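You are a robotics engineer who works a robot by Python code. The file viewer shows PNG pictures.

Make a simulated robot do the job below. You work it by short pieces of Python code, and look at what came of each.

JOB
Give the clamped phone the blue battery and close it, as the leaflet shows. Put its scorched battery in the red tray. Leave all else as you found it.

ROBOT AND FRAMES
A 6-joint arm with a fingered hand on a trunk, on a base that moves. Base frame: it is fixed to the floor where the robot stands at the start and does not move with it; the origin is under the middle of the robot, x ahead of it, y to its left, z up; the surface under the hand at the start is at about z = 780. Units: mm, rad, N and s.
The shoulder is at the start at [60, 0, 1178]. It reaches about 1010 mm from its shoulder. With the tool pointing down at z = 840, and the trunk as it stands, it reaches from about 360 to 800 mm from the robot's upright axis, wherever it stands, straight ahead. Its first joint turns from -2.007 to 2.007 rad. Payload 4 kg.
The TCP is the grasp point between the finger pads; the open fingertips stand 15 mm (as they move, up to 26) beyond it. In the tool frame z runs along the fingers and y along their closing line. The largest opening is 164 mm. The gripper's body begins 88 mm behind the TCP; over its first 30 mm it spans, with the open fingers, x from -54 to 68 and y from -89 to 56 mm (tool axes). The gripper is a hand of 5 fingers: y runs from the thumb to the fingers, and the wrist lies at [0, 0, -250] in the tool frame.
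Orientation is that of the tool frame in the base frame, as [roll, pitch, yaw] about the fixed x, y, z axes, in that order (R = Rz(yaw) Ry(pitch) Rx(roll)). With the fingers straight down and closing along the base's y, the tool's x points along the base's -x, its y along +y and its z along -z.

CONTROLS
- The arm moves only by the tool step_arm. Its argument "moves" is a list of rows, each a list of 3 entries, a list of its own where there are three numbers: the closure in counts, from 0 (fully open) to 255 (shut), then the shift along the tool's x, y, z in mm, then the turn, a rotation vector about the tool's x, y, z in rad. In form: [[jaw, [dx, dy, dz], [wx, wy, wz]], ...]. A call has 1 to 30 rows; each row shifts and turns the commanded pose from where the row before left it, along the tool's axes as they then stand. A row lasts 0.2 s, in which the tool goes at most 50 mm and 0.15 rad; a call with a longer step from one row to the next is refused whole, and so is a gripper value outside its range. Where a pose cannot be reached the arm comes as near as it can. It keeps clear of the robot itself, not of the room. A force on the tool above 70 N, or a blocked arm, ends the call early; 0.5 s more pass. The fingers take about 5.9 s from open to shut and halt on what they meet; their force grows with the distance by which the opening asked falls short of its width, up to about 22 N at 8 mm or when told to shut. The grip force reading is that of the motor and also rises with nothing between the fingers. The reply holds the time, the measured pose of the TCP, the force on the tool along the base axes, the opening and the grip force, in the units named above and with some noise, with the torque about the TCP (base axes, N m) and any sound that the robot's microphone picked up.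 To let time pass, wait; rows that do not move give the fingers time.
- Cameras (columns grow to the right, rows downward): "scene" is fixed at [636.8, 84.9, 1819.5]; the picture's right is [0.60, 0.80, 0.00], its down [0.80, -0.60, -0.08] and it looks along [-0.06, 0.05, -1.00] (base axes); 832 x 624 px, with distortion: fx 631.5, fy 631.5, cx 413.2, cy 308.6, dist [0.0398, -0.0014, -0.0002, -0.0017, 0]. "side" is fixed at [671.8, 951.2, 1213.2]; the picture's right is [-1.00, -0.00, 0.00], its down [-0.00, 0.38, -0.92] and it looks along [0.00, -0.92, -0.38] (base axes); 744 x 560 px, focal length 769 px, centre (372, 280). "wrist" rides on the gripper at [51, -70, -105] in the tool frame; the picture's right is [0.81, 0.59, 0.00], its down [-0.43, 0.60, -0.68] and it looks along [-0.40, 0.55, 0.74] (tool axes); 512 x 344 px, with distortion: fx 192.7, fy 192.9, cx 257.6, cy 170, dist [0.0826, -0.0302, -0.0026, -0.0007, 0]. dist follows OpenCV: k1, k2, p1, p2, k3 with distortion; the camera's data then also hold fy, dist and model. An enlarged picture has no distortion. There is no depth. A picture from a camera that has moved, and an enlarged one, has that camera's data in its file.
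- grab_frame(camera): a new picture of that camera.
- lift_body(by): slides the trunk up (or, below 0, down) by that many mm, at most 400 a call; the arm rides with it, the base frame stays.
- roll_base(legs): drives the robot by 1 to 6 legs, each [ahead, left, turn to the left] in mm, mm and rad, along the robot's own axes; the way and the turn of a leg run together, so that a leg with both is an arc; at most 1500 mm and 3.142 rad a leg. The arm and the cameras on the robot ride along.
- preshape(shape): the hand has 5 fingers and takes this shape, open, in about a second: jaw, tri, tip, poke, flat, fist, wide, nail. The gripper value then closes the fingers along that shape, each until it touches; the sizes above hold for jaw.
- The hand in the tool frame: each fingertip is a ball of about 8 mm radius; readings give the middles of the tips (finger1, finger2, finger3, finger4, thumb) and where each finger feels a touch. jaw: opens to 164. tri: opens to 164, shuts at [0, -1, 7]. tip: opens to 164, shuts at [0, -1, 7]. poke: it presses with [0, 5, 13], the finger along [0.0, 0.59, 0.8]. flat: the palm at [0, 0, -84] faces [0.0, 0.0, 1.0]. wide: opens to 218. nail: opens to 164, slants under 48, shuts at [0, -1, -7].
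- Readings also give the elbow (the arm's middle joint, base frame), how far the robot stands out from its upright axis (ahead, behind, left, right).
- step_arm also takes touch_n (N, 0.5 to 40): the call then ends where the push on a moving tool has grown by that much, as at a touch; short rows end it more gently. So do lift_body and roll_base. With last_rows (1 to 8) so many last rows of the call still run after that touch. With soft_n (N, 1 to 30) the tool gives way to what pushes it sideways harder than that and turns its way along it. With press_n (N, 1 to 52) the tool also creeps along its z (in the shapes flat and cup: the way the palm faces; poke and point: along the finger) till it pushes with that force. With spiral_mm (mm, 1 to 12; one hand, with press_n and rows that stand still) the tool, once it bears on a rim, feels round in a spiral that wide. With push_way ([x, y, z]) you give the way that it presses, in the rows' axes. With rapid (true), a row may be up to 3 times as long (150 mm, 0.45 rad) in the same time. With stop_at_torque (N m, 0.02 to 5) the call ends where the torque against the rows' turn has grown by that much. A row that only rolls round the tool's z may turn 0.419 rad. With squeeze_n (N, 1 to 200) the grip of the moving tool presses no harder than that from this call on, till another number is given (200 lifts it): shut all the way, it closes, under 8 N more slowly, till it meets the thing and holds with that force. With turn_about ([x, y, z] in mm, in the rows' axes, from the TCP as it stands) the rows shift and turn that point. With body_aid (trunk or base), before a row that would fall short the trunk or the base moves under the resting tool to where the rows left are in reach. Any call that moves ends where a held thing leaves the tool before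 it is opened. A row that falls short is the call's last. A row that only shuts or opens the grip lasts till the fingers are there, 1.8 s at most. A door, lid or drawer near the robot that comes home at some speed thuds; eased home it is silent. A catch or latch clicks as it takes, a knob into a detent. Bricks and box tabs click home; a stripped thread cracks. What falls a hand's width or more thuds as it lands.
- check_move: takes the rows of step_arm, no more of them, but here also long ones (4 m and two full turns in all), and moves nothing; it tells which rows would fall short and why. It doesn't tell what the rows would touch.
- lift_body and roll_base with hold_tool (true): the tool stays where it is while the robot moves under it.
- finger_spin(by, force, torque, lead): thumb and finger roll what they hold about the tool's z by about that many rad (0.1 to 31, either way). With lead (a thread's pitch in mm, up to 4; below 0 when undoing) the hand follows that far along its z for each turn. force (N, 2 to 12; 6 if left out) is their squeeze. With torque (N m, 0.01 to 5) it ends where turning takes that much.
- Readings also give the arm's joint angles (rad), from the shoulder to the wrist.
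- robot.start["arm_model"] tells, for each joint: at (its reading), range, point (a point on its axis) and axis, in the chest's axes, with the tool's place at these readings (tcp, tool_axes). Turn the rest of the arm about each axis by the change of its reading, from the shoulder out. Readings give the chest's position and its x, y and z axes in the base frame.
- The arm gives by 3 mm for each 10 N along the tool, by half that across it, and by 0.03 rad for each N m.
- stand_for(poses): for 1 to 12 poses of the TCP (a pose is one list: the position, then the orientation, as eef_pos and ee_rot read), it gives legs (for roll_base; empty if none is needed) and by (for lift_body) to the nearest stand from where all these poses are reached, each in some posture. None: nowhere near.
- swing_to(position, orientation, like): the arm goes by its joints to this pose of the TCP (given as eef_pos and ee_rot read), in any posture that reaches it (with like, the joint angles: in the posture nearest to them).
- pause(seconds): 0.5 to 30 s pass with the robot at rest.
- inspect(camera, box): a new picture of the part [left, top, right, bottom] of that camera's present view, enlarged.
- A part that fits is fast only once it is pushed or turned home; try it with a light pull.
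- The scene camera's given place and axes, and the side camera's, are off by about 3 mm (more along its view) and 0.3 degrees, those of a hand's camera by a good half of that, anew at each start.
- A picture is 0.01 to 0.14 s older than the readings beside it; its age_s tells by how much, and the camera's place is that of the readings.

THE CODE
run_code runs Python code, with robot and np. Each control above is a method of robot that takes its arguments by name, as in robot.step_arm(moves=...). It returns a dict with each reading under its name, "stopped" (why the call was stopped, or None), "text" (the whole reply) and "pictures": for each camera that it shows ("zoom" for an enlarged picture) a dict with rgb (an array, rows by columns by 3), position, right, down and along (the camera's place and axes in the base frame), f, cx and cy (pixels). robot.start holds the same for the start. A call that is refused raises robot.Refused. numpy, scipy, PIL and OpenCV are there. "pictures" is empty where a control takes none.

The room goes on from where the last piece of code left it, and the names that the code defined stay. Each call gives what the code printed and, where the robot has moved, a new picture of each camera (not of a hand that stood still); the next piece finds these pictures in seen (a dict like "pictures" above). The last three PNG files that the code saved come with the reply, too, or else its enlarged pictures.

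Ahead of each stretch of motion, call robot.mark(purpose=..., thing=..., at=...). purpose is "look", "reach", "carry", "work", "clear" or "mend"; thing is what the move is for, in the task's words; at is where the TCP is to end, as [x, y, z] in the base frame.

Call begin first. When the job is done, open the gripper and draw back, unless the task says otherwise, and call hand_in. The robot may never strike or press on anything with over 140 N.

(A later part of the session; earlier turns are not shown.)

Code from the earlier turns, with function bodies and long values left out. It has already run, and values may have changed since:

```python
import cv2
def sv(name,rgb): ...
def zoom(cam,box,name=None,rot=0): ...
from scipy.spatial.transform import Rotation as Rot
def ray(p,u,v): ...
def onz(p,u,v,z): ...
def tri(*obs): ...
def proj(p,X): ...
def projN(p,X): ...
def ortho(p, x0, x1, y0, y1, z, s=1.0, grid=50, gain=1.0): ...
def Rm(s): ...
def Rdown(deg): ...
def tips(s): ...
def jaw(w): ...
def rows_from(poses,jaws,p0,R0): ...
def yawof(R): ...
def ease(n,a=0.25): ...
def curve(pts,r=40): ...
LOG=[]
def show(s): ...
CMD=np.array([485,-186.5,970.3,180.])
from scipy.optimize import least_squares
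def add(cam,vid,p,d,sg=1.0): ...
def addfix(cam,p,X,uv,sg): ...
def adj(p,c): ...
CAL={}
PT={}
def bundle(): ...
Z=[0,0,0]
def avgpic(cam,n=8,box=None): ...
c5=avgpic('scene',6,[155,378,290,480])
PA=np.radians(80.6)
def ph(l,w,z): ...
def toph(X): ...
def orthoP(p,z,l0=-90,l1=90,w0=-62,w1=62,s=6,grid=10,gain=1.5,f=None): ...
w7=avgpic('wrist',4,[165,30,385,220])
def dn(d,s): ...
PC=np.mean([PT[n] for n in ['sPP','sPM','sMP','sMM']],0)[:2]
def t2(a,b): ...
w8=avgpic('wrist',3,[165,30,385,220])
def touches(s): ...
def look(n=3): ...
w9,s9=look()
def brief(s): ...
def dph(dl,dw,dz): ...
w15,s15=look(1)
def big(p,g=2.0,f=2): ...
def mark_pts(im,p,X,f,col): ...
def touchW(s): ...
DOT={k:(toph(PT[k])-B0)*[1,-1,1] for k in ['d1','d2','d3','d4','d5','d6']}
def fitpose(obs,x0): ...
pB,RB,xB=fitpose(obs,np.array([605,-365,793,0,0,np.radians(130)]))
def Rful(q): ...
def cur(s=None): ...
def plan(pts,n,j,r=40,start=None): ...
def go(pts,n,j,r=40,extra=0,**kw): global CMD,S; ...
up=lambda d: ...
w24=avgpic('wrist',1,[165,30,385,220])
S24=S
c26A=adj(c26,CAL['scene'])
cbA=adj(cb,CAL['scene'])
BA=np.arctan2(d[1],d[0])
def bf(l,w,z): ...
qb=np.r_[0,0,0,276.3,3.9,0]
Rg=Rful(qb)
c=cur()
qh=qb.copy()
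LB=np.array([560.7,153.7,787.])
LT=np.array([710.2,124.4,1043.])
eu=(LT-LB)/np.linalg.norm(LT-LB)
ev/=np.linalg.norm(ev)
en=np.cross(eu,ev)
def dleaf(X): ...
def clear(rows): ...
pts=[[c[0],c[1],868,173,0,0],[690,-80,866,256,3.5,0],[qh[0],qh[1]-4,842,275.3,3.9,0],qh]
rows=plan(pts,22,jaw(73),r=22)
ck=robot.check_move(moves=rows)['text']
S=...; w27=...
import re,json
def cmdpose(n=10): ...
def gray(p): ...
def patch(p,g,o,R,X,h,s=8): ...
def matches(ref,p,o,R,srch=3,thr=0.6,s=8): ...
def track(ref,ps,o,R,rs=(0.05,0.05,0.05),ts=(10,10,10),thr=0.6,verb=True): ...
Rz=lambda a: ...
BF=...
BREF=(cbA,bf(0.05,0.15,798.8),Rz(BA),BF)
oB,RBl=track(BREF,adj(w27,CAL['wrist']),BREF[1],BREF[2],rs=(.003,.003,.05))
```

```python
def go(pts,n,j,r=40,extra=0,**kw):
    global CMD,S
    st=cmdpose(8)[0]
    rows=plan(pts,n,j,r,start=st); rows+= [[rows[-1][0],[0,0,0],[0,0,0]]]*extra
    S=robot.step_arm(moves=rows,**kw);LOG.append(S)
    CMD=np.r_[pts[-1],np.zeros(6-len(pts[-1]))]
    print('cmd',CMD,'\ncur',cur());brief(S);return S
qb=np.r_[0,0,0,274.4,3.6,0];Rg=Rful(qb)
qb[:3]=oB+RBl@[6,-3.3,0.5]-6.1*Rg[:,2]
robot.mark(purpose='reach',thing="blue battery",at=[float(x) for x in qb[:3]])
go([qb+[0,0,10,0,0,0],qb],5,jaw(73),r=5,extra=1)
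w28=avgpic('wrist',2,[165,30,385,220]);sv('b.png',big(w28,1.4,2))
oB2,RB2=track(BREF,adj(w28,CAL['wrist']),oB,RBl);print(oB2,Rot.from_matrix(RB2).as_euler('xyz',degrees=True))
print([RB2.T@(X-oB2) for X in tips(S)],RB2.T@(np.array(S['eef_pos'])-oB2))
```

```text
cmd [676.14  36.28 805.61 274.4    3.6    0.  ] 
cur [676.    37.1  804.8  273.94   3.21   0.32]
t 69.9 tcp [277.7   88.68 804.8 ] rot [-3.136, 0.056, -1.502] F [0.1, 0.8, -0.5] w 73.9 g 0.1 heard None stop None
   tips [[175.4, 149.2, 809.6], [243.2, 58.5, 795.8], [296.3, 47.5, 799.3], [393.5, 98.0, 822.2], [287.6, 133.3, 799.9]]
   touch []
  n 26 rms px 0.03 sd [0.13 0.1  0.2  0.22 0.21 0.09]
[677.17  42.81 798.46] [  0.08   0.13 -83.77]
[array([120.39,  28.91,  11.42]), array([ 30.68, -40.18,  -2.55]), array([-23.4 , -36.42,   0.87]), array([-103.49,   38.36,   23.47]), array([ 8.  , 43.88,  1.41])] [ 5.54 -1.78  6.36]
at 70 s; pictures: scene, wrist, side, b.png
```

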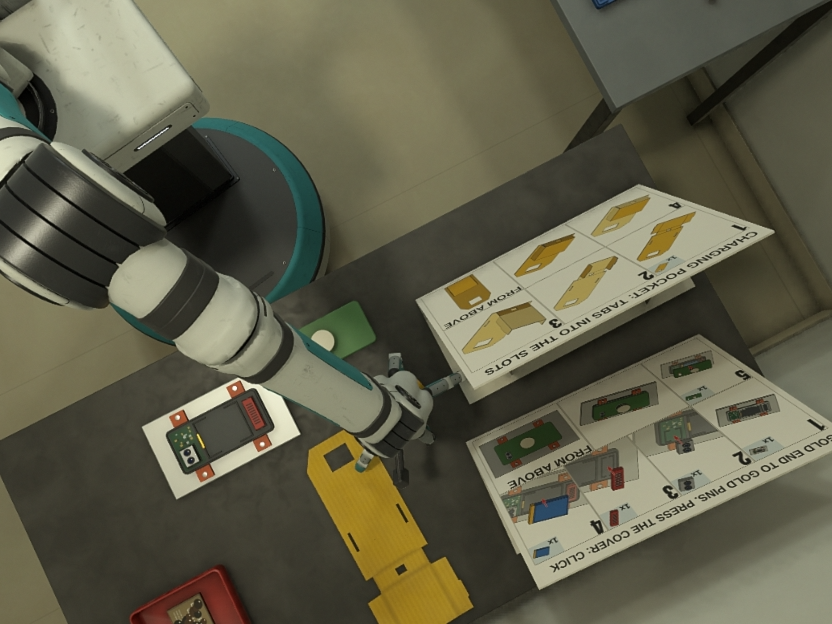

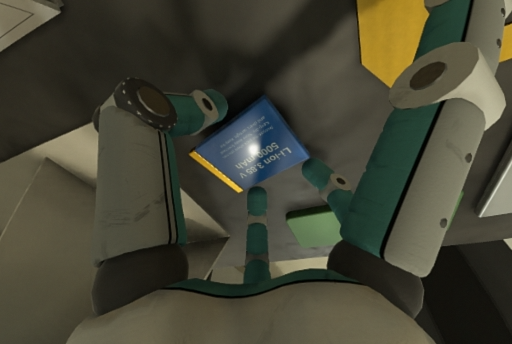

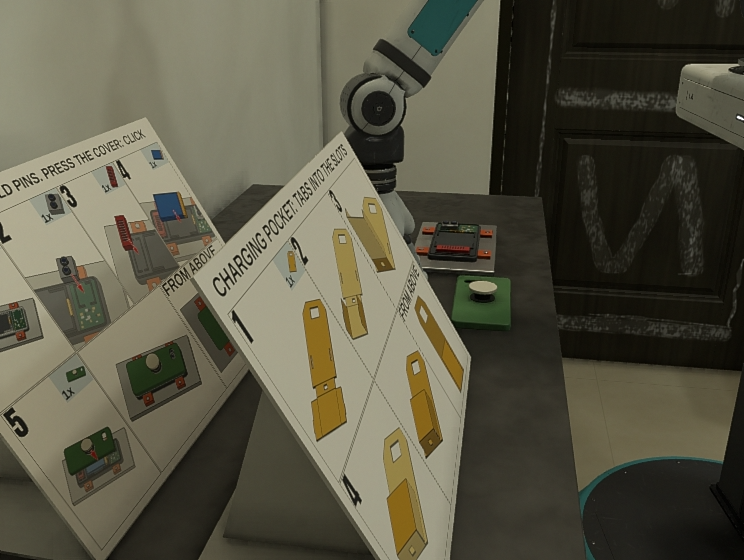

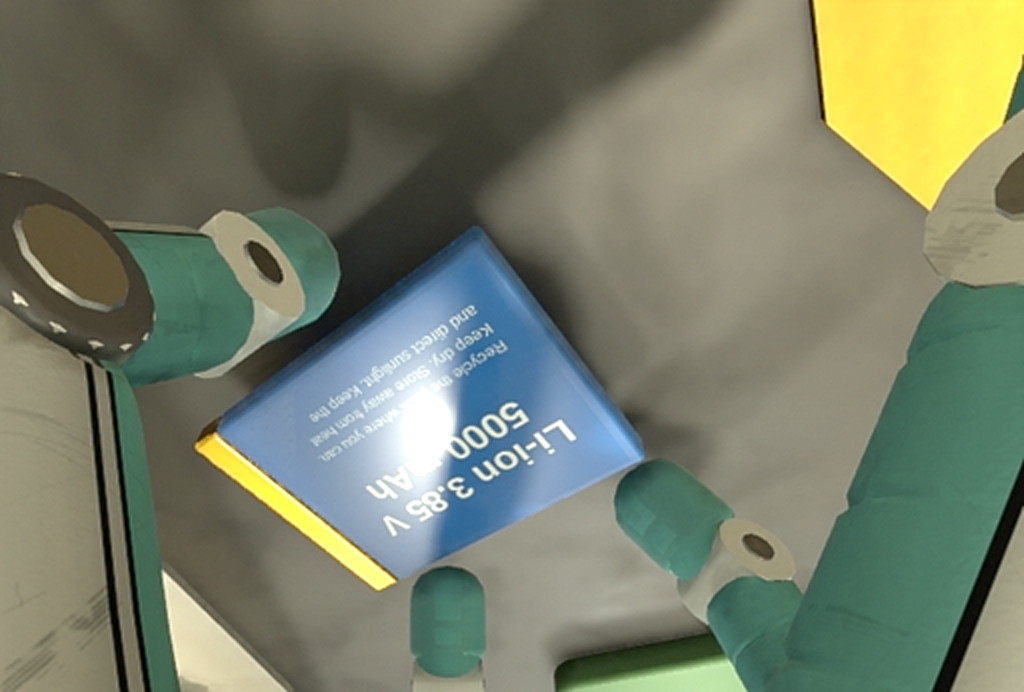

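```python
S=robot.step_arm(moves=[[255,Z,Z]],squeeze_n=10);brief(S)
t=ph(12,3,835)
robot.mark(purpose='carry',thing="blue battery",at=[float(t[0]),float(t[1]),818])
S=robot.step_arm(moves=[[255,up(d),Z] for d in (3,6,6,3)]);brief(S)
w29=avgpic('wrist',2,[165,30,385,220]);sv('b.png',big(w29,1.4,2));S29=S
HB=(Rm(LOG[-1]).T@(oB2-np.array(LOG[-1]['eef_pos'])),Rm(LOG[-1]).T@RB2)
FL=np.diag([1.,-1,-1])
def inhand(w):
    global HB
    R=Rm(S);p=np.array(S['eef_pos'])
    o,Rb=track(BREF,adj(w,CAL['wrist']),p+R@HB[0],R@HB[1])
    HB=(R.T@(o-p),R.T@Rb);print('in hand',HB[0],Rot.from_matrix(FL@HB[1]).as_euler('xyz',degrees=True))
    print('  tips in battery',[np.round(Rb.T@(X-o),1).tolist() for X in tips(S)[[1,2,4]]],'touch',[np.round(Rb.T@(X-o),1).tolist() for X in touchW(S)])
    return o,Rb
inhand(w29)
```

```text
t 71.4 tcp [277.77  87.86 805.2 ] rot [-3.136, 0.056, -1.502] F [-0.07, 0.38, -0.07] w 58.7 g 10.2 heard None stop None
   tips [[185.1, 144.9, 804.3], [251.9, 64.4, 798.0], [291.7, 53.3, 800.3], [382.5, 96.7, 811.2], [286.8, 124.1, 797.9]]
   touch [None, [252.9, 70.3, 798.2], [293.3, 59.1, 798.6], None, [285.5, 119.2, 798.6]]
t 72.6 tcp [277.05  88.99 823.6 ] rot [-3.136, 0.056, -1.502] F [-0.4, 0.5, -1.1] w 57.4 g 9.8 heard None stop None
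   tips [[197.8, 137.2, 813.3], [250.6, 66.0, 815.2], [290.6, 55.9, 818.9], [371.8, 97.1, 823.9], [286.2, 125.6, 817.6]]
   touch [None, [251.6, 70.7, 815.4], [293.7, 59.0, 810.9], None, [284.8, 120.4, 817.4]]
  n 26 rms px 0.01 sd [0.13 0.11 0.21 0.19 0.18 0.09]
in hand [-4.78 -2.57  8.78] [ 1.4  -9.72  1.56]
  tips in battery [[24.8, -31.8, -1.8], [-15.8, -31.1, 6.6], [6.0, 35.0, 0.7]] touch [[25.0, -27.0, -1.7], [-19.0, -27.5, -1.2], [5.9, 29.6, 0.7]]
at 73 s; pictures: scene, wrist, side, b.png
```

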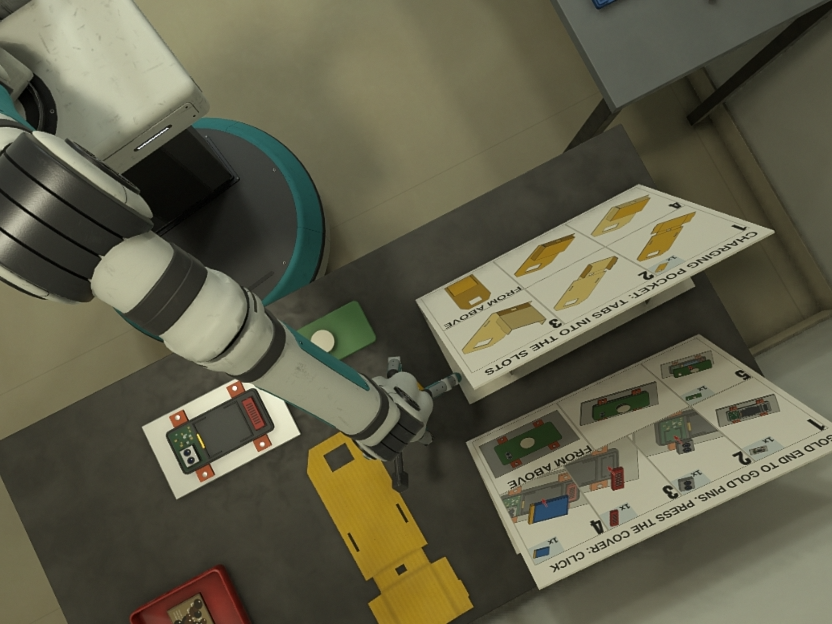

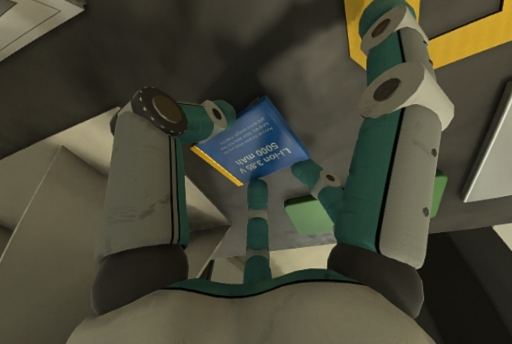

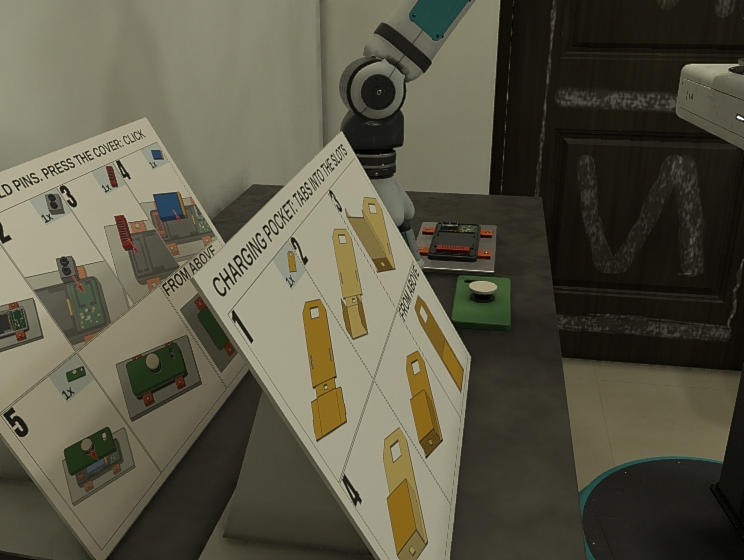

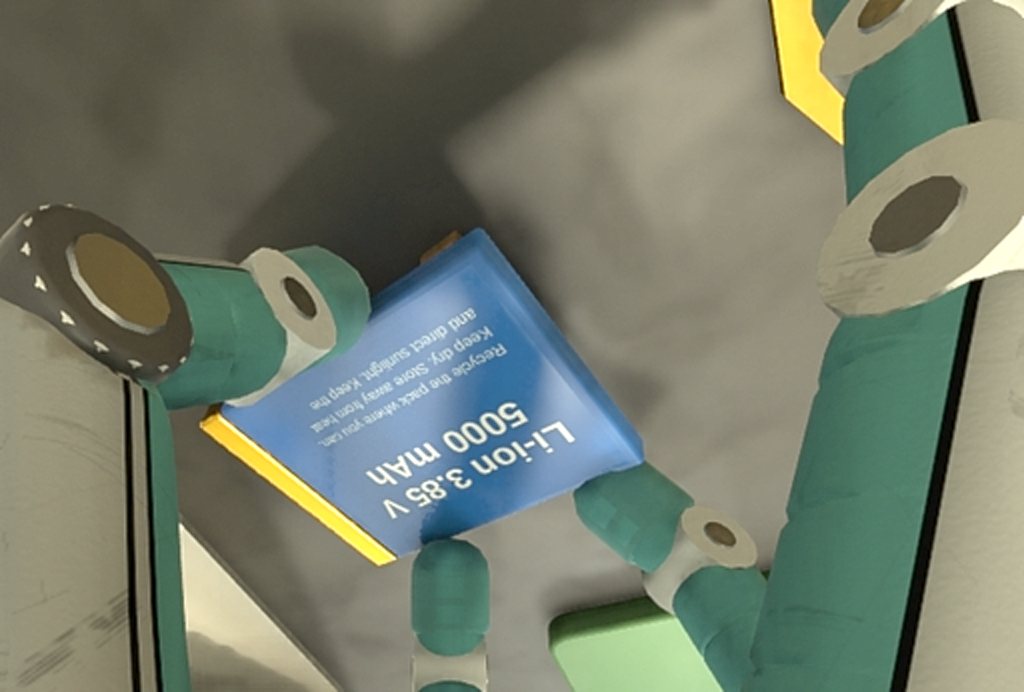

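```python
wA=adj(w24,CAL['wrist'])
obs=[(wA,DOT[k],uv,1.0) for k,uv in dn(dict(d1=(593,480),d2=(513,485),d3=(460,519),d4=(418,372),d5=(443,438),d6=(427,481)),2).items()]
o_,R_,x_=fitpose(obs,np.r_[pB+[0,0,22],xB[3:]]);print('old in hand',Rm(S24).T@(o_-S24['eef_pos']),Rot.from_matrix(FL@Rm(S24).T@R_).as_euler('xyz',degrees=True),[np.round(R_.T@(X-o_),1).tolist() for X in tips(S24)[[1,2,4]]],[np.round(R_.T@(X-o_),1).tolist() for X in touchW(S24)])
for i in range(2):
    S=robot.pause(seconds=0.7);print(S['t'],S['gripper_width'],S['grip_force'])
    w30=avgpic('wrist',2,[165,30,385,220]);inhand(w30)
sv('b.png',big(w30,1.4,2))
```

```text
cost 0.6076252436785164 [-0.2  0.1  0.1 -0.   0.4 -0.4 -0.1 -0.1  0.4 -0.1 -0.6  0.5]
old in hand [-5.24 -2.9   5.52] [ 0.82 -4.38 -0.79] [[27.5, -33.7, -2.0], [-17.1, -33.5, 1.4], [4.3, 33.5, -1.6]] [[27.5, -28.1, -3.1], [-16.4, -29.0, 1.3], [5.1, 27.8, -1.3]]
73.3 57.6 10.0
  n 26 rms px 0.01 sd [0.13 0.11 0.21 0.19 0.18 0.09]
in hand [-4.71 -2.8   8.82] [ 1.19 -9.79  1.74]
  tips in battery [[24.6, -32.1, -1.8], [-16.0, -31.3, 6.6], [6.9, 33.7, -0.1]] touch [[24.8, -26.7, -1.0], [-20.1, -27.4, -1.3], [5.6, 29.7, 1.3]]
74.0 57.1 10.0
  n 26 rms px 0.02 sd [0.13 0.11 0.21 0.19 0.18 0.09]
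in hand [-4.47 -2.72  9.05] [ 1.72 -9.99  2.13]
  tips in battery [[25.5, -33.1, -1.5], [-16.4, -31.0, 7.2], [7.1, 34.3, 1.1]] touch [[25.0, -26.3, -0.9], [-18.8, -27.6, -2.3], [6.3, 29.2, 0.8]]
at 74 s; pictures: scene, wrist, side, b.png
```

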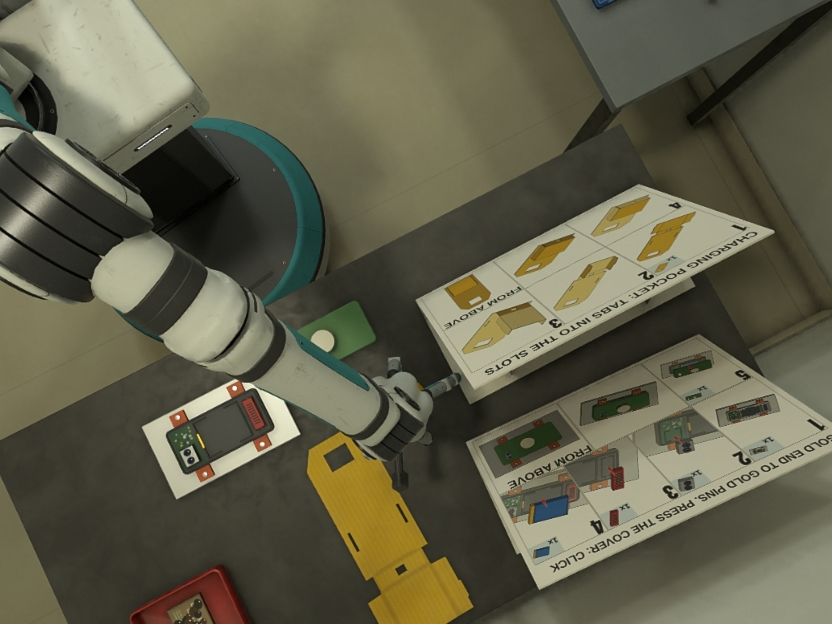

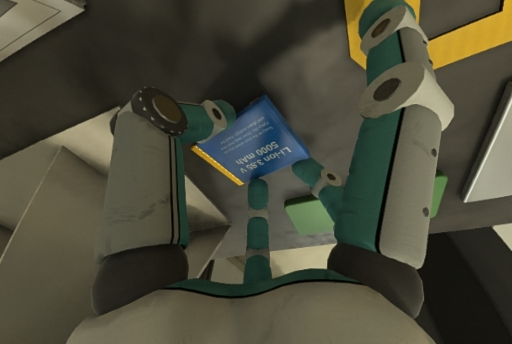

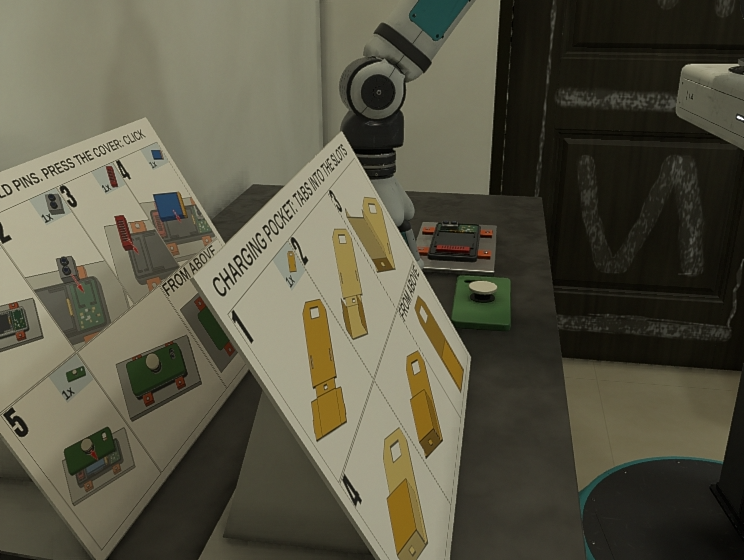

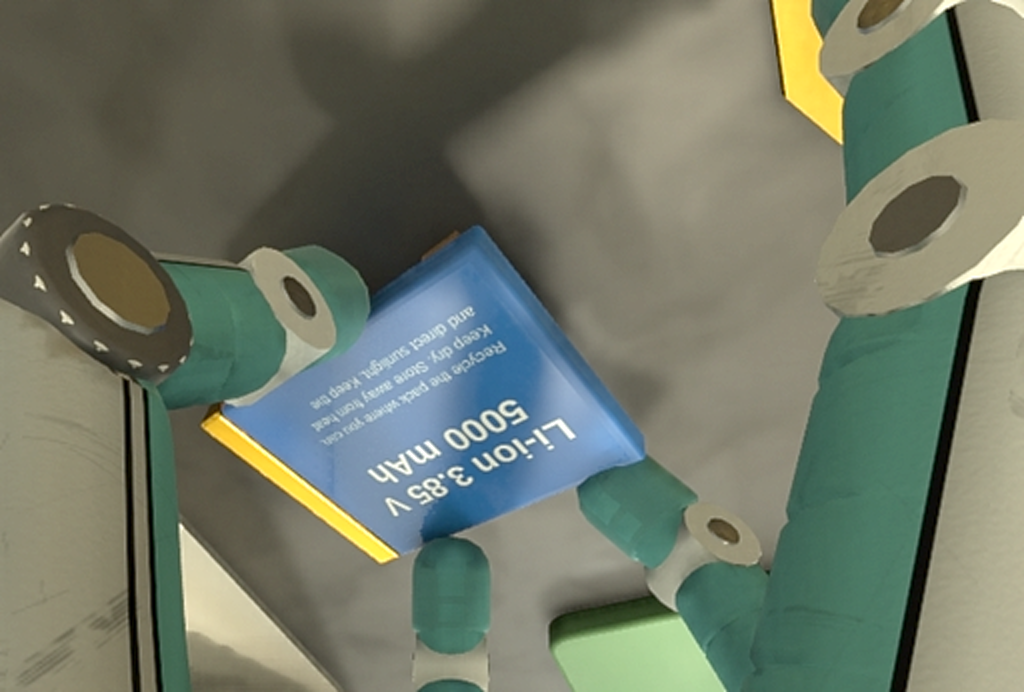

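```python
qs=np.r_[0,0,0,271.0,5.8,0];Rg=Rful(qs)
qs[:3]=np.array([677.6,42.8,800.2])-Rg@HB[0];print(qs)
robot.mark(purpose='mend',thing="blue battery",at=[float(x) for x in qs[:3]])
go([qs+[0,0,6,0,0,0],qs],6,255,r=4,touch_n=2.5)
w31=avgpic('wrist',1,[165,30,385,220]);o,Rb=inhand(w31);print(o,Rot.from_matrix(Rb).as_euler('xyz',degrees=True),S['joint angles'])
if o[2]<803:
    S=robot.step_arm(moves=[[jaw(70),Z,Z]]);brief(S)
    w31=avgpic('wrist',1,[165,30,385,220]);o,Rb=inhand(w31);o,Rb=inhand(w31);print(o,Rot.from_matrix(Rb).as_euler('xyz',degrees=True))
sv('b.png',big(w31,1.4,2))
```

```text
[674.97  37.39 808.75 271.     5.8    0.  ]
cmd [674.97  37.39 808.75 271.     5.8    0.  ] 
cur [675.7   37.   809.   270.73   5.16  -0.32]
t 75.5 tcp [277.56  88.4  809.  ] rot [3.136, 0.09, -1.558] F [0.1, 0.1, 0.6] w 57.5 g 10.2 heard None stop None
   tips [[196.1, 132.0, 795.4], [251.1, 63.3, 800.1], [293.3, 56.4, 804.5], [370.6, 101.4, 811.0], [284.7, 124.5, 802.4]]
   touch [None, [252.0, 69.5, 799.5], [296.5, 59.7, 796.7], None, [283.9, 119.4, 802.6]]
  n 26 rms px 0.02 sd [0.13 0.12 0.2  0.19 0.18 0.09]
in hand [-5.39 -2.42  8.12] [ 1.72 -9.26  2.08]
  tips in battery [[26.3, -32.8, -2.3], [-15.9, -30.4, 5.1], [6.7, 34.2, -0.4]] touch [[26.8, -26.6, -3.0], [-18.9, -26.7, -2.6], [6.5, 29.1, -0.1]]
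[677.99  43.13 801.39] [  1.59  -4.1  -87.16] [-0.258, 0.939, 0.0, 1.538, 0.148, 0.651, -3.014]
t 77.0 tcp [277.29  88.04 808.7 ] rot [3.137, 0.089, -1.557] F [0.2, -0.21, 0.7] w 69.6 g 0.1 heard None stop None
   tips [[173.3, 143.1, 807.8], [246.8, 57.6, 799.6], [296.7, 49.1, 805.3], [392.6, 102.8, 828.1], [285.6, 130.4, 801.8]]
   touch []
  n 26 rms px 0.02 sd [0.13 0.12 0.2  0.22 0.2  0.1 ]
in hand [-4.28 -2.97 10.48] [ 0.07 -4.95  2.61]
  tips in battery [[28.0, -39.6, 1.1], [-22.5, -36.9, 6.6], [6.3, 40.0, 3.2]] touch []
  n 26 rms px 0.02 sd [0.13 0.12 0.2  0.22 0.2  0.09]
in hand [-4.28 -2.97 10.49] [ 0.06 -4.93  2.61]
  tips in battery [[28.0, -39.6, 1.1], [-22.5, -36.9, 6.6], [6.3, 40.0, 3.2]] touch []
[678.15  42.04 798.62] [  0.03   0.17 -86.59]
at 77 s; pictures: scene, wrist, side, b.png
```

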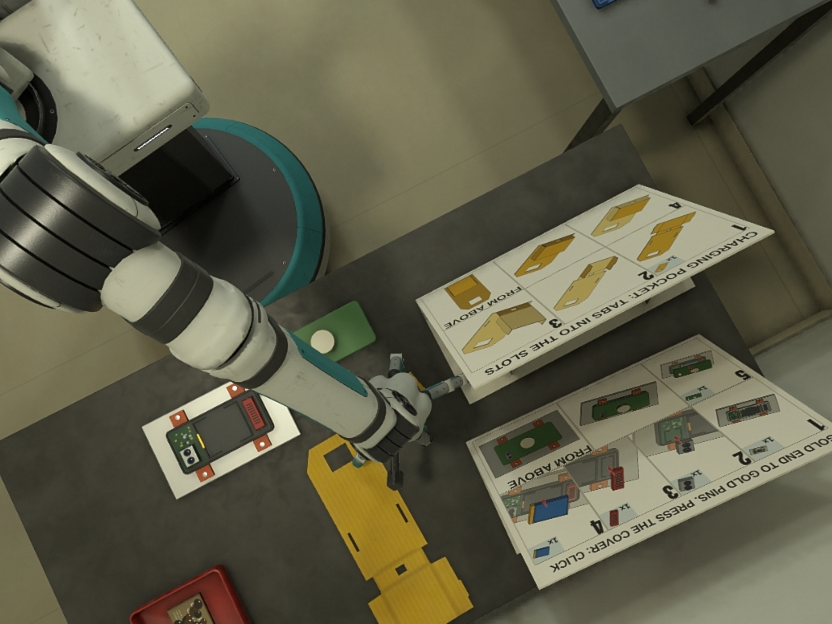

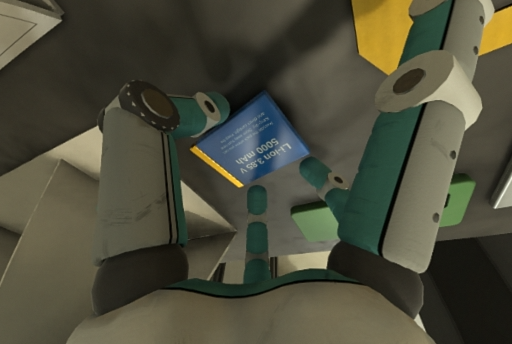

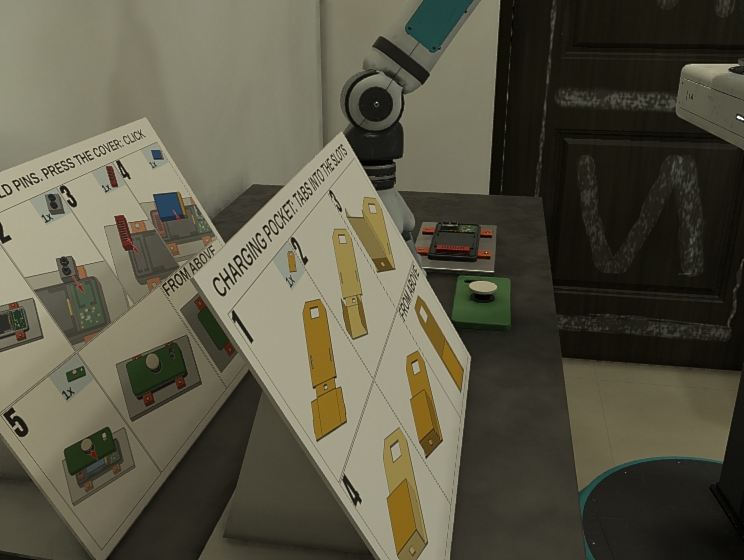

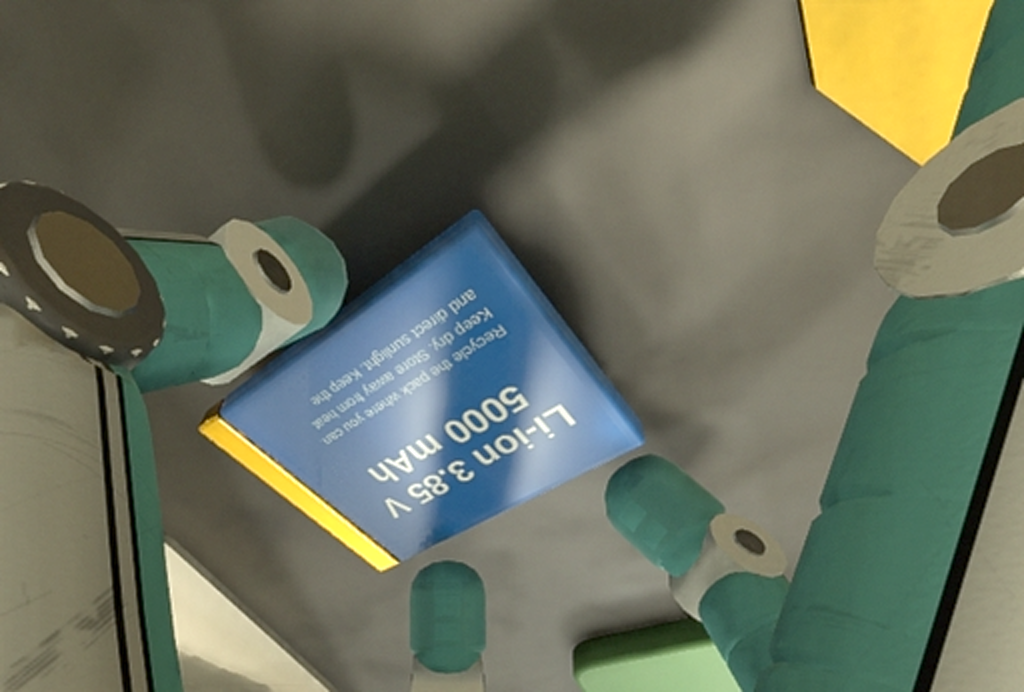

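```python
j=jaw(70)
S=robot.step_arm(moves=[[j,[1.8,0,3.2],Z]]*2+[[j,Z,Z]]*2);brief(S)
w32=avgpic('wrist',1,[165,30,385,220]);o,Rb=inhand(w32)
if 3.0<HB[0][2]<4.8 and HB[0][0]>-10:
    S=robot.step_arm(moves=[[255,Z,Z]]+[[255,up(d),Z] for d in (3,6,6,3)],squeeze_n=9);brief(S)
    w33=avgpic('wrist',2,[165,30,385,220]);sv('b.png',big(w33,1.4,2));inhand(w33)
```

```text
t 78.3 tcp [275.08  87.49 801.9 ] rot [3.135, 0.086, -1.566] F [-0.18, -0.19, 0.01] w 69.3 g 0.0 heard None stop None
   tips [[170.2, 141.8, 803.0], [244.9, 56.8, 793.0], [294.8, 48.7, 798.5], [391.5, 105.6, 823.1], [283.0, 129.9, 794.9]]
   touch []
  n 7 rms px 0.15 sd [0.35 0.39 0.6  0.61 0.51 0.27]
in hand [-3.59 -2.02  7.51] [ -3.65 -12.5    6.9 ]
  tips in battery [[23.7, -40.1, -7.3], [-25.3, -34.4, 5.1], [8.4, 40.5, 1.5]] touch []
at 78 s; pictures: scene, wrist, side, 308_zoom.png
```

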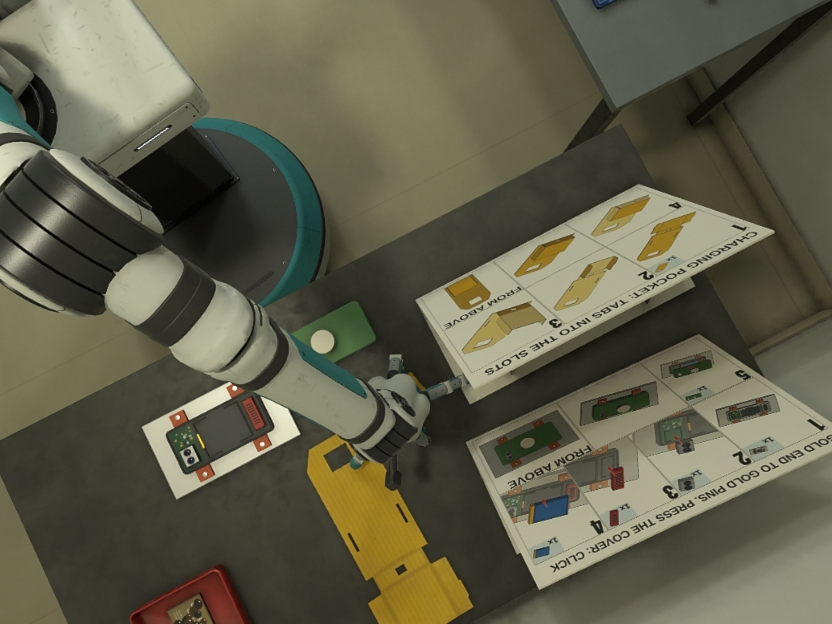

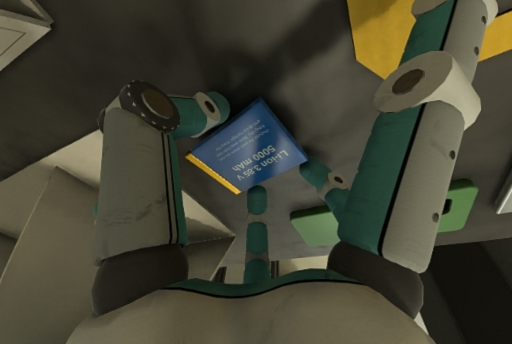

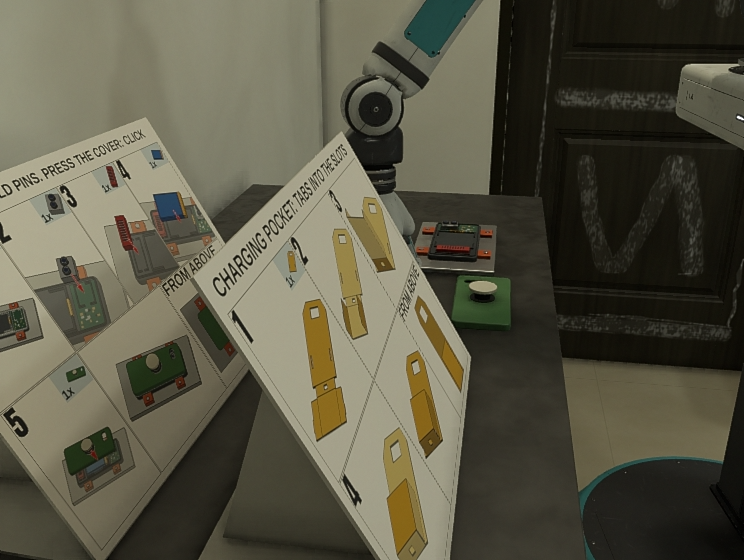

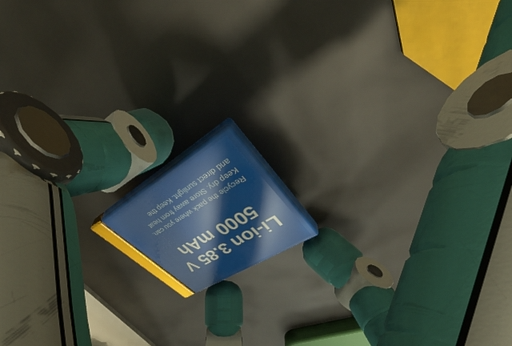

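```python
HB=(Rm(S).T@(np.array([678.15,42.04,798.62])-S['eef_pos']),Rm(S).T@Rz(np.radians(-86.6)))
o,Rb=inhand(w32)
if 2.9<HB[0][2]<4.8 and HB[0][0]>-10:
    S=robot.step_arm(moves=[[255,Z,Z]]+[[255,up(d),Z] for d in (3,6,6,3)],squeeze_n=9);brief(S)
    w33=avgpic('wrist',2,[165,30,385,220]);sv('b.png',big(w33,1.4,2));inhand(w33)
```

```text
n 26 rms px 0.01 sd [0.13 0.12 0.19 0.2  0.19 0.09]
in hand [-7.01 -4.4   3.19] [ 0.22 -4.74  3.12]
  tips in battery [[29.7, -41.4, -6.1], [-20.9, -38.2, -0.8], [8.7, 38.3, -4.4]] touch []
t 80.6 tcp [275.2  89.5 820.1] rot [3.135, 0.086, -1.566] F [-0.1, 0.2, -0.4] w 58.9 g 8.6 heard None stop None
   tips [[188.6, 134.8, 806.7], [251.3, 63.8, 812.5], [291.9, 54.8, 816.2], [375.1, 104.2, 825.3], [283.0, 126.8, 812.4]]
   touch [None, [252.3, 70.2, 812.2], [293.3, 61.0, 816.2], None, [281.6, 120.7, 814.5]]
  n 26 rms px 0.02 sd [0.13 0.12 0.19 0.2  0.19 0.09]
in hand [-9.21 -5.08  4.46] [-0.09 -5.64  2.32]
  tips in battery [[27.3, -35.5, -4.4], [-14.2, -35.9, -0.2], [9.4, 32.7, -3.9]] touch [[27.7, -29.0, -4.7], [-14.3, -29.5, -0.2], [9.5, 26.5, -1.9]]
at 81 s; pictures: scene, wrist, side, b.png
```

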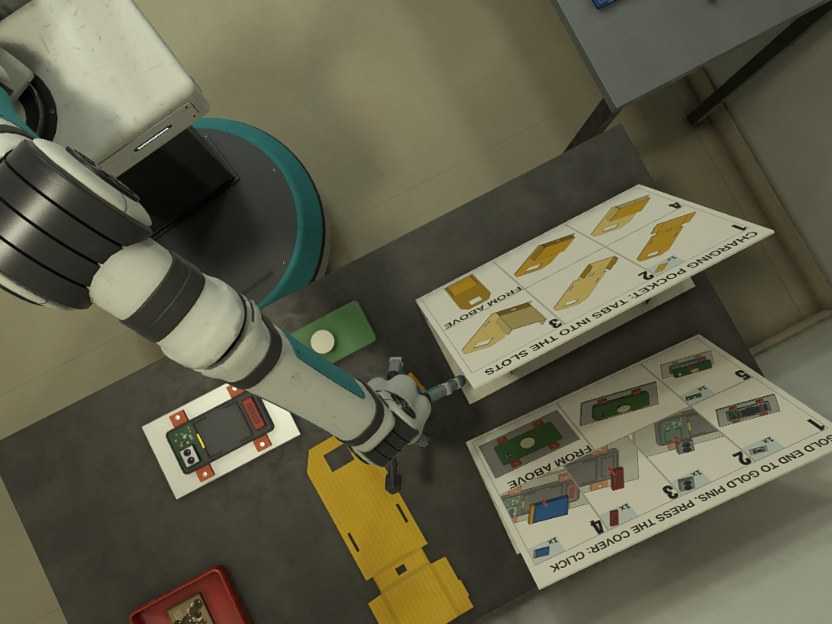

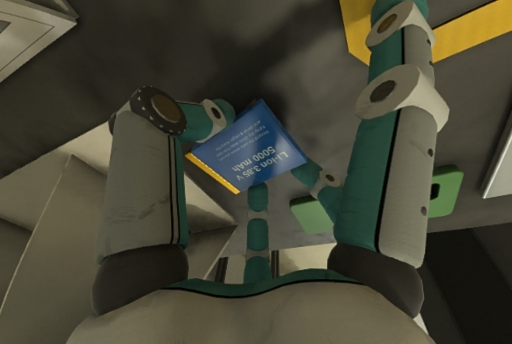

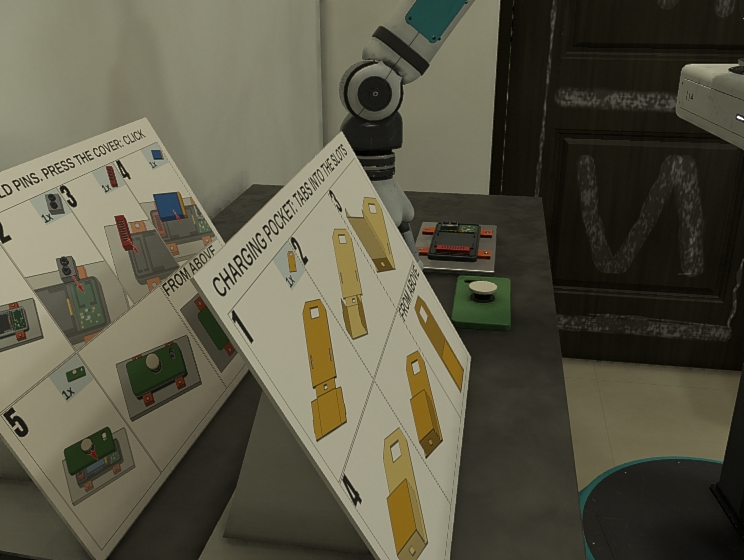

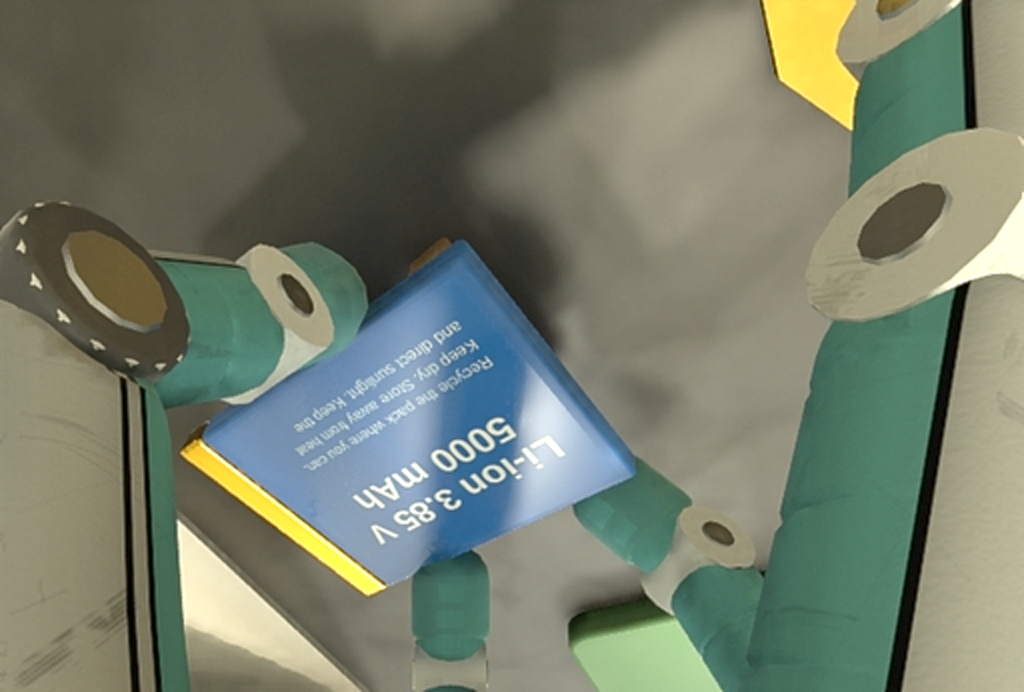

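```python
oP=np.r_[PC,0];RP=Rz(PA)
c5A=adj(c5,CAL['scene'])
def onscene(l,w,z0,z):  # point seen at (l,w) in the map of height z0, moved along the scene ray to height z
    uv=projN(c26A,ph(l,w,z0))[0];return RP.T@(onz(c26A,*uv,z)-oP)
def pfeats(zs,zp,zc):
    F=[(onscene(61,w,806,zs),8) for w in (-19,19)]+[(onscene(l,w,806,zs),5) for l in (57,65) for w in (-17,17)]
    F+=[(onscene(l,w,806,zp),4) for l,w in [(-49,-18),(-42,-12),(-49,-7),(-59,-9),(-62,-19),(-39,-24),(-53,-23)]]
    F+=[(onscene(l,w,806,zc),4) for l,w in [(41.5,-56),(64,-56),(41.5,57),(64,57),(-57.5,57),(-57.5,-56)]]
    return F
OREF=(c5A,oP,RP,[(RP.T@(PT[k]-oP),3) for k in DOT]+[(onscene(l,w,806.2,806.35),4) for l,w in [(28,-15),(31,-11),(-11,11),(-8,-10),(30,11)]])
for nm,w in (('w7',w7),('w8',w8),('w15',w15)):
    wA=adj(w,CAL['wrist']);o,R=track(OREF,wA,oP,RP,rs=(1e-4,1e-4,.01))
    out=[]
    for X,uv,m in matches((c26A,oP,RP,pfeats(805.3,799.6,797)),wA,o,R,3,0.5):
        # wrist ray in the phone's nominal place
        q=dict(wA);M=RP@R.T;q['position']=oP+M@(wA['position']-o)
        for k in ('right','down','along'): q[k]=M@wA[k]
        Y,e=tri((q,*uv),(c26A,*projN(c26A,oP+RP@X)[0]));out.append((np.round(X[:2]).tolist(),round(float(Y[2]),2),e[0],round(m,2)))
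    print(nm,o-oP);[print('   ',x) for x in out]
```

```text
n 11 rms px 0.11 sd [0.16 0.15 0.3  0.01 0.01 0.12]
w7 [-0.3  -0.12  0.57]
    ([61.0, 19.0], 806.84, 0.15, 0.75)
    ([61.0, -19.0], 806.79, 0.1, 0.87)
    ([57.0, 17.0], 806.22, 0.21, 0.95)
    ([57.0, -17.0], 806.4, 0.2, 0.95)
    ([65.0, 17.0], 806.97, 0.08, 0.95)
    ([65.0, -17.0], 806.8, 0.12, 0.94)
    ([-51.0, 18.0], 799.87, 0.08, 0.99)
    ([-44.0, 12.0], 799.85, 0.06, 0.97)
    ([-51.0, 7.0], 799.86, 0.08, 0.99)
    ([-61.0, 9.0], 799.91, 0.07, 0.99)
    ([-64.0, 19.0], 799.88, 0.05, 0.93)
    ([-41.0, 24.0], 800.66, 0.02, 0.6)
    ([-55.0, 23.0], 799.91, 0.09, 0.99)
    ([39.0, 57.0], 794.88, 0.14, 0.53)
  n 11 rms px 0.11 sd [0.15 0.14 0.24 0.01 0.01 0.11]
w8 [-0.76 -0.06 -0.97]
    ([61.0, 19.0], 806.73, 0.14, 0.76)
    ([61.0, -19.0], 806.77, 0.1, 0.86)
    ([57.0, 17.0], 806.24, 0.21, 0.95)
    ([57.0, -17.0], 806.45, 0.22, 0.95)
    ([65.0, 17.0], 806.85, 0.08, 0.95)
    ([65.0, -17.0], 806.78, 0.1, 0.93)
    ([-51.0, 18.0], 799.75, 0.03, 0.98)
    ([-44.0, 12.0], 799.76, 0.03, 0.98)
    ([-51.0, 7.0], 799.76, 0.04, 0.99)
    ([-61.0, 9.0], 799.77, 0.03, 0.99)
    ([-41.0, 24.0], 799.76, 0.03, 1.0)
    ([-55.0, 23.0], 799.75, 0.04, 0.78)
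    ([39.0, 57.0], 795.07, 0.11, 0.54)
  n 11 rms px 0.11 sd [0.16 0.14 0.24 0.01 0.01 0.11]
w15 [ 0.77 -0.77  0.  ]
    ([61.0, 19.0], 805.77, 0.08, 0.75)
    ([61.0, -19.0], 806.12, 0.01, 0.86)
    ([57.0, 17.0], 805.35, 0.3, 0.95)
    ([57.0, -17.0], 805.83, 0.34, 0.94)
    ([65.0, 17.0], 805.94, 0.02, 0.95)
    ([65.0, -17.0], 806.14, 0.01, 0.93)
    ([-51.0, 18.0], 799.65, 0.28, 0.95)
    ([-44.0, 12.0], 799.62, 0.29, 0.98)
    ([-51.0, 7.0], 799.63, 0.3, 0.98)
    ([-61.0, 9.0], 799.7, 0.29, 0.98)
    ([-41.0, 24.0], 799.65, 0.3, 0.99)
    ([39.0, 57.0], 792.01, 0.1, 0.83)
at 81 s; pictures: none, as the robot has not moved
```

```python
w8A=adj(w8,CAL['wrist']);o8,R8=track(OREF,w8A,oP,RP,rs=(1e-4,1e-4,.01))
PF=pfeats(806.5,799.8,797.3)[:13]+[((50,50,798),4),((50,-50,798),6),((-50,-50,798),6),((44,30,802.3),3),((52,25,803),3),((69,25,803),3),((38,39,797),3)]
PREF=(w8A,o8,R8,PF)
for w in (w7,w9,w15):
    wA=adj(w,CAL['wrist']);a=track(PREF,wA,oP,RP,thr=0.8);b=track(OREF,wA,*a,rs=(1e-4,1e-4,.01));print(a[1].T@(b[0]-a[0]),Rot.from_matrix(a[1].T@b[1]).as_euler('xyz',degrees=True))
def toq(p,R):
    r=Rot.from_matrix(R).as_euler('xyz',degrees=True);return np.r_[p,r[2],r[1],(r[0]%360)-180]
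def handfor(l,w,z,pitch,roll,yaw=0):
    Rb=RP@Rot.from_euler('xyz',[roll,pitch,yaw],degrees=True).as_matrix();R=Rb@HB[1].T
    return toq(ph(l,w,z)-R@HB[0],R)
qh=handfor(7,1.3,821,-5.6,-2.0);print(qh)
c=cur()
pts=[[668,-25,850,250,4,0],[qh[0]+2,qh[1]+3,850,qh[3]+3,qh[4],qh[5]],qh]
rows=plan(pts,30,255,r=20,start=cmdpose()[0]);print(max(np.linalg.norm(r[2]) for r in rows),clear(rows))
def ease(n,a=None):
    a=a or min(0.25,3.0/n);t=(np.arange(n)+0.5)/n; v=np.minimum(1,np.minimum(t,1-t)/a); return np.cumsum(v)/v.sum()
rows=plan(pts,29,255,r=20,start=cmdpose()[0]);mx=max(np.linalg.norm(r[2]) for r in rows);print(mx,clear(rows))
ck=robot.check_move(moves=rows)['text'];print(ck)
if ck.startswith('every row') and clear(rows).min()>15 and mx<0.148:
    robot.mark(purpose='carry',thing="blue battery",at=[float(qh[0]),float(qh[1]),816.5])
    go(pts,29,255,r=20,extra=1)
    w34,s34=look(2);inhand(w34)
```

```text
n 11 rms px 0.11 sd [0.15 0.14 0.24 0.01 0.01 0.11]
  n 17 rms px 0.09 sd [1.97 1.54 0.12 0.14 0.1  0.05]
  n 11 rms px 0.09 sd [0.16 0.14 0.3  0.01 0.01 0.12]
[0.01 0.05 0.04] [ 0.  0. -0.]
  n 18 rms px 0.08 sd [1.62 1.24 0.08 0.12 0.08 0.04]
  n 11 rms px 0.1 sd [0.15 0.14 0.24 0.01 0.01 0.11]
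[ 0.04 -0.38  0.02] [ 0.    0.   -0.03]
  n 18 rms px 0.15 sd [1.63 1.34 0.09 0.12 0.09 0.04]
  n 11 rms px 0.11 sd [0.16 0.14 0.24 0.01 0.01 0.11]
[ 0.4  -0.36  0.05] [0.   0.   0.02]
[ 552.3  -207.71  825.64   78.09   -0.04   -1.9 ]
0.14983966050981865 [ 52.  57.  64.  74.  86.  95. 102. 108. 115. 123. 132. 143. 155. 168. 181. 186. 192. 199. 207. 217. 228. 230. 226. 223. 222. 222. 223. 224. 224.
 225.]
0.12987174259938836 [ 54.  63.  79.  93. 100. 106. 111. 118. 125. 133. 142. 153. 164. 176. 183. 188. 193. 199. 206. 214. 224. 233. 228. 225. 223. 222. 223. 224. 225.]
every row is in reach
fingertips at the last pose, as now bent (base frame): [[542.0, -110.0, 821.0], [585.0, -193.0, 820.0], [578.0, -235.0, 820.0], [502.0, -295.0, 823.0], [515.0, -199.0, 818.0]]
cmd [ 552.3  -207.71  825.64   78.09   -0.04   -1.9 ] 
cur [ 552.   -208.    825.7    78.27    0.11   -1.41]
t 87.4 tcp [ 15.64   6.37 825.7 ] rot [3.117, 0.002, 1.366] F [-1.2, 0.0, -0.2] w 58.9 g 9.3 heard None stop None
   tips [[106.1, -19.5, 819.6], [35.2, 35.0, 819.7], [-7.9, 35.5, 821.6], [-71.7, -25.7, 819.9], [16.4, -31.5, 817.3]]
   touch [None, [35.9, 29.9, 819.4], [-7.5, 29.3, 820.8], None, [17.6, -26.4, 817.8]]
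  n 26 rms px 0.01 sd [0.1  0.13 0.19 0.21 0.19 0.09]
in hand [-9.48 -5.26  3.5 ] [-0.6  -4.42  2.2 ]
  tips in battery [[28.6, -34.0, -5.7], [-14.2, -34.6, -0.7], [9.6, 32.5, -4.4]] touch [[29.2, -28.9, -5.9], [-13.9, -28.4, -1.2], [10.8, 27.4, -4.2]]
at 87 s; pictures: scene, wrist, side, b.png, c.png
```

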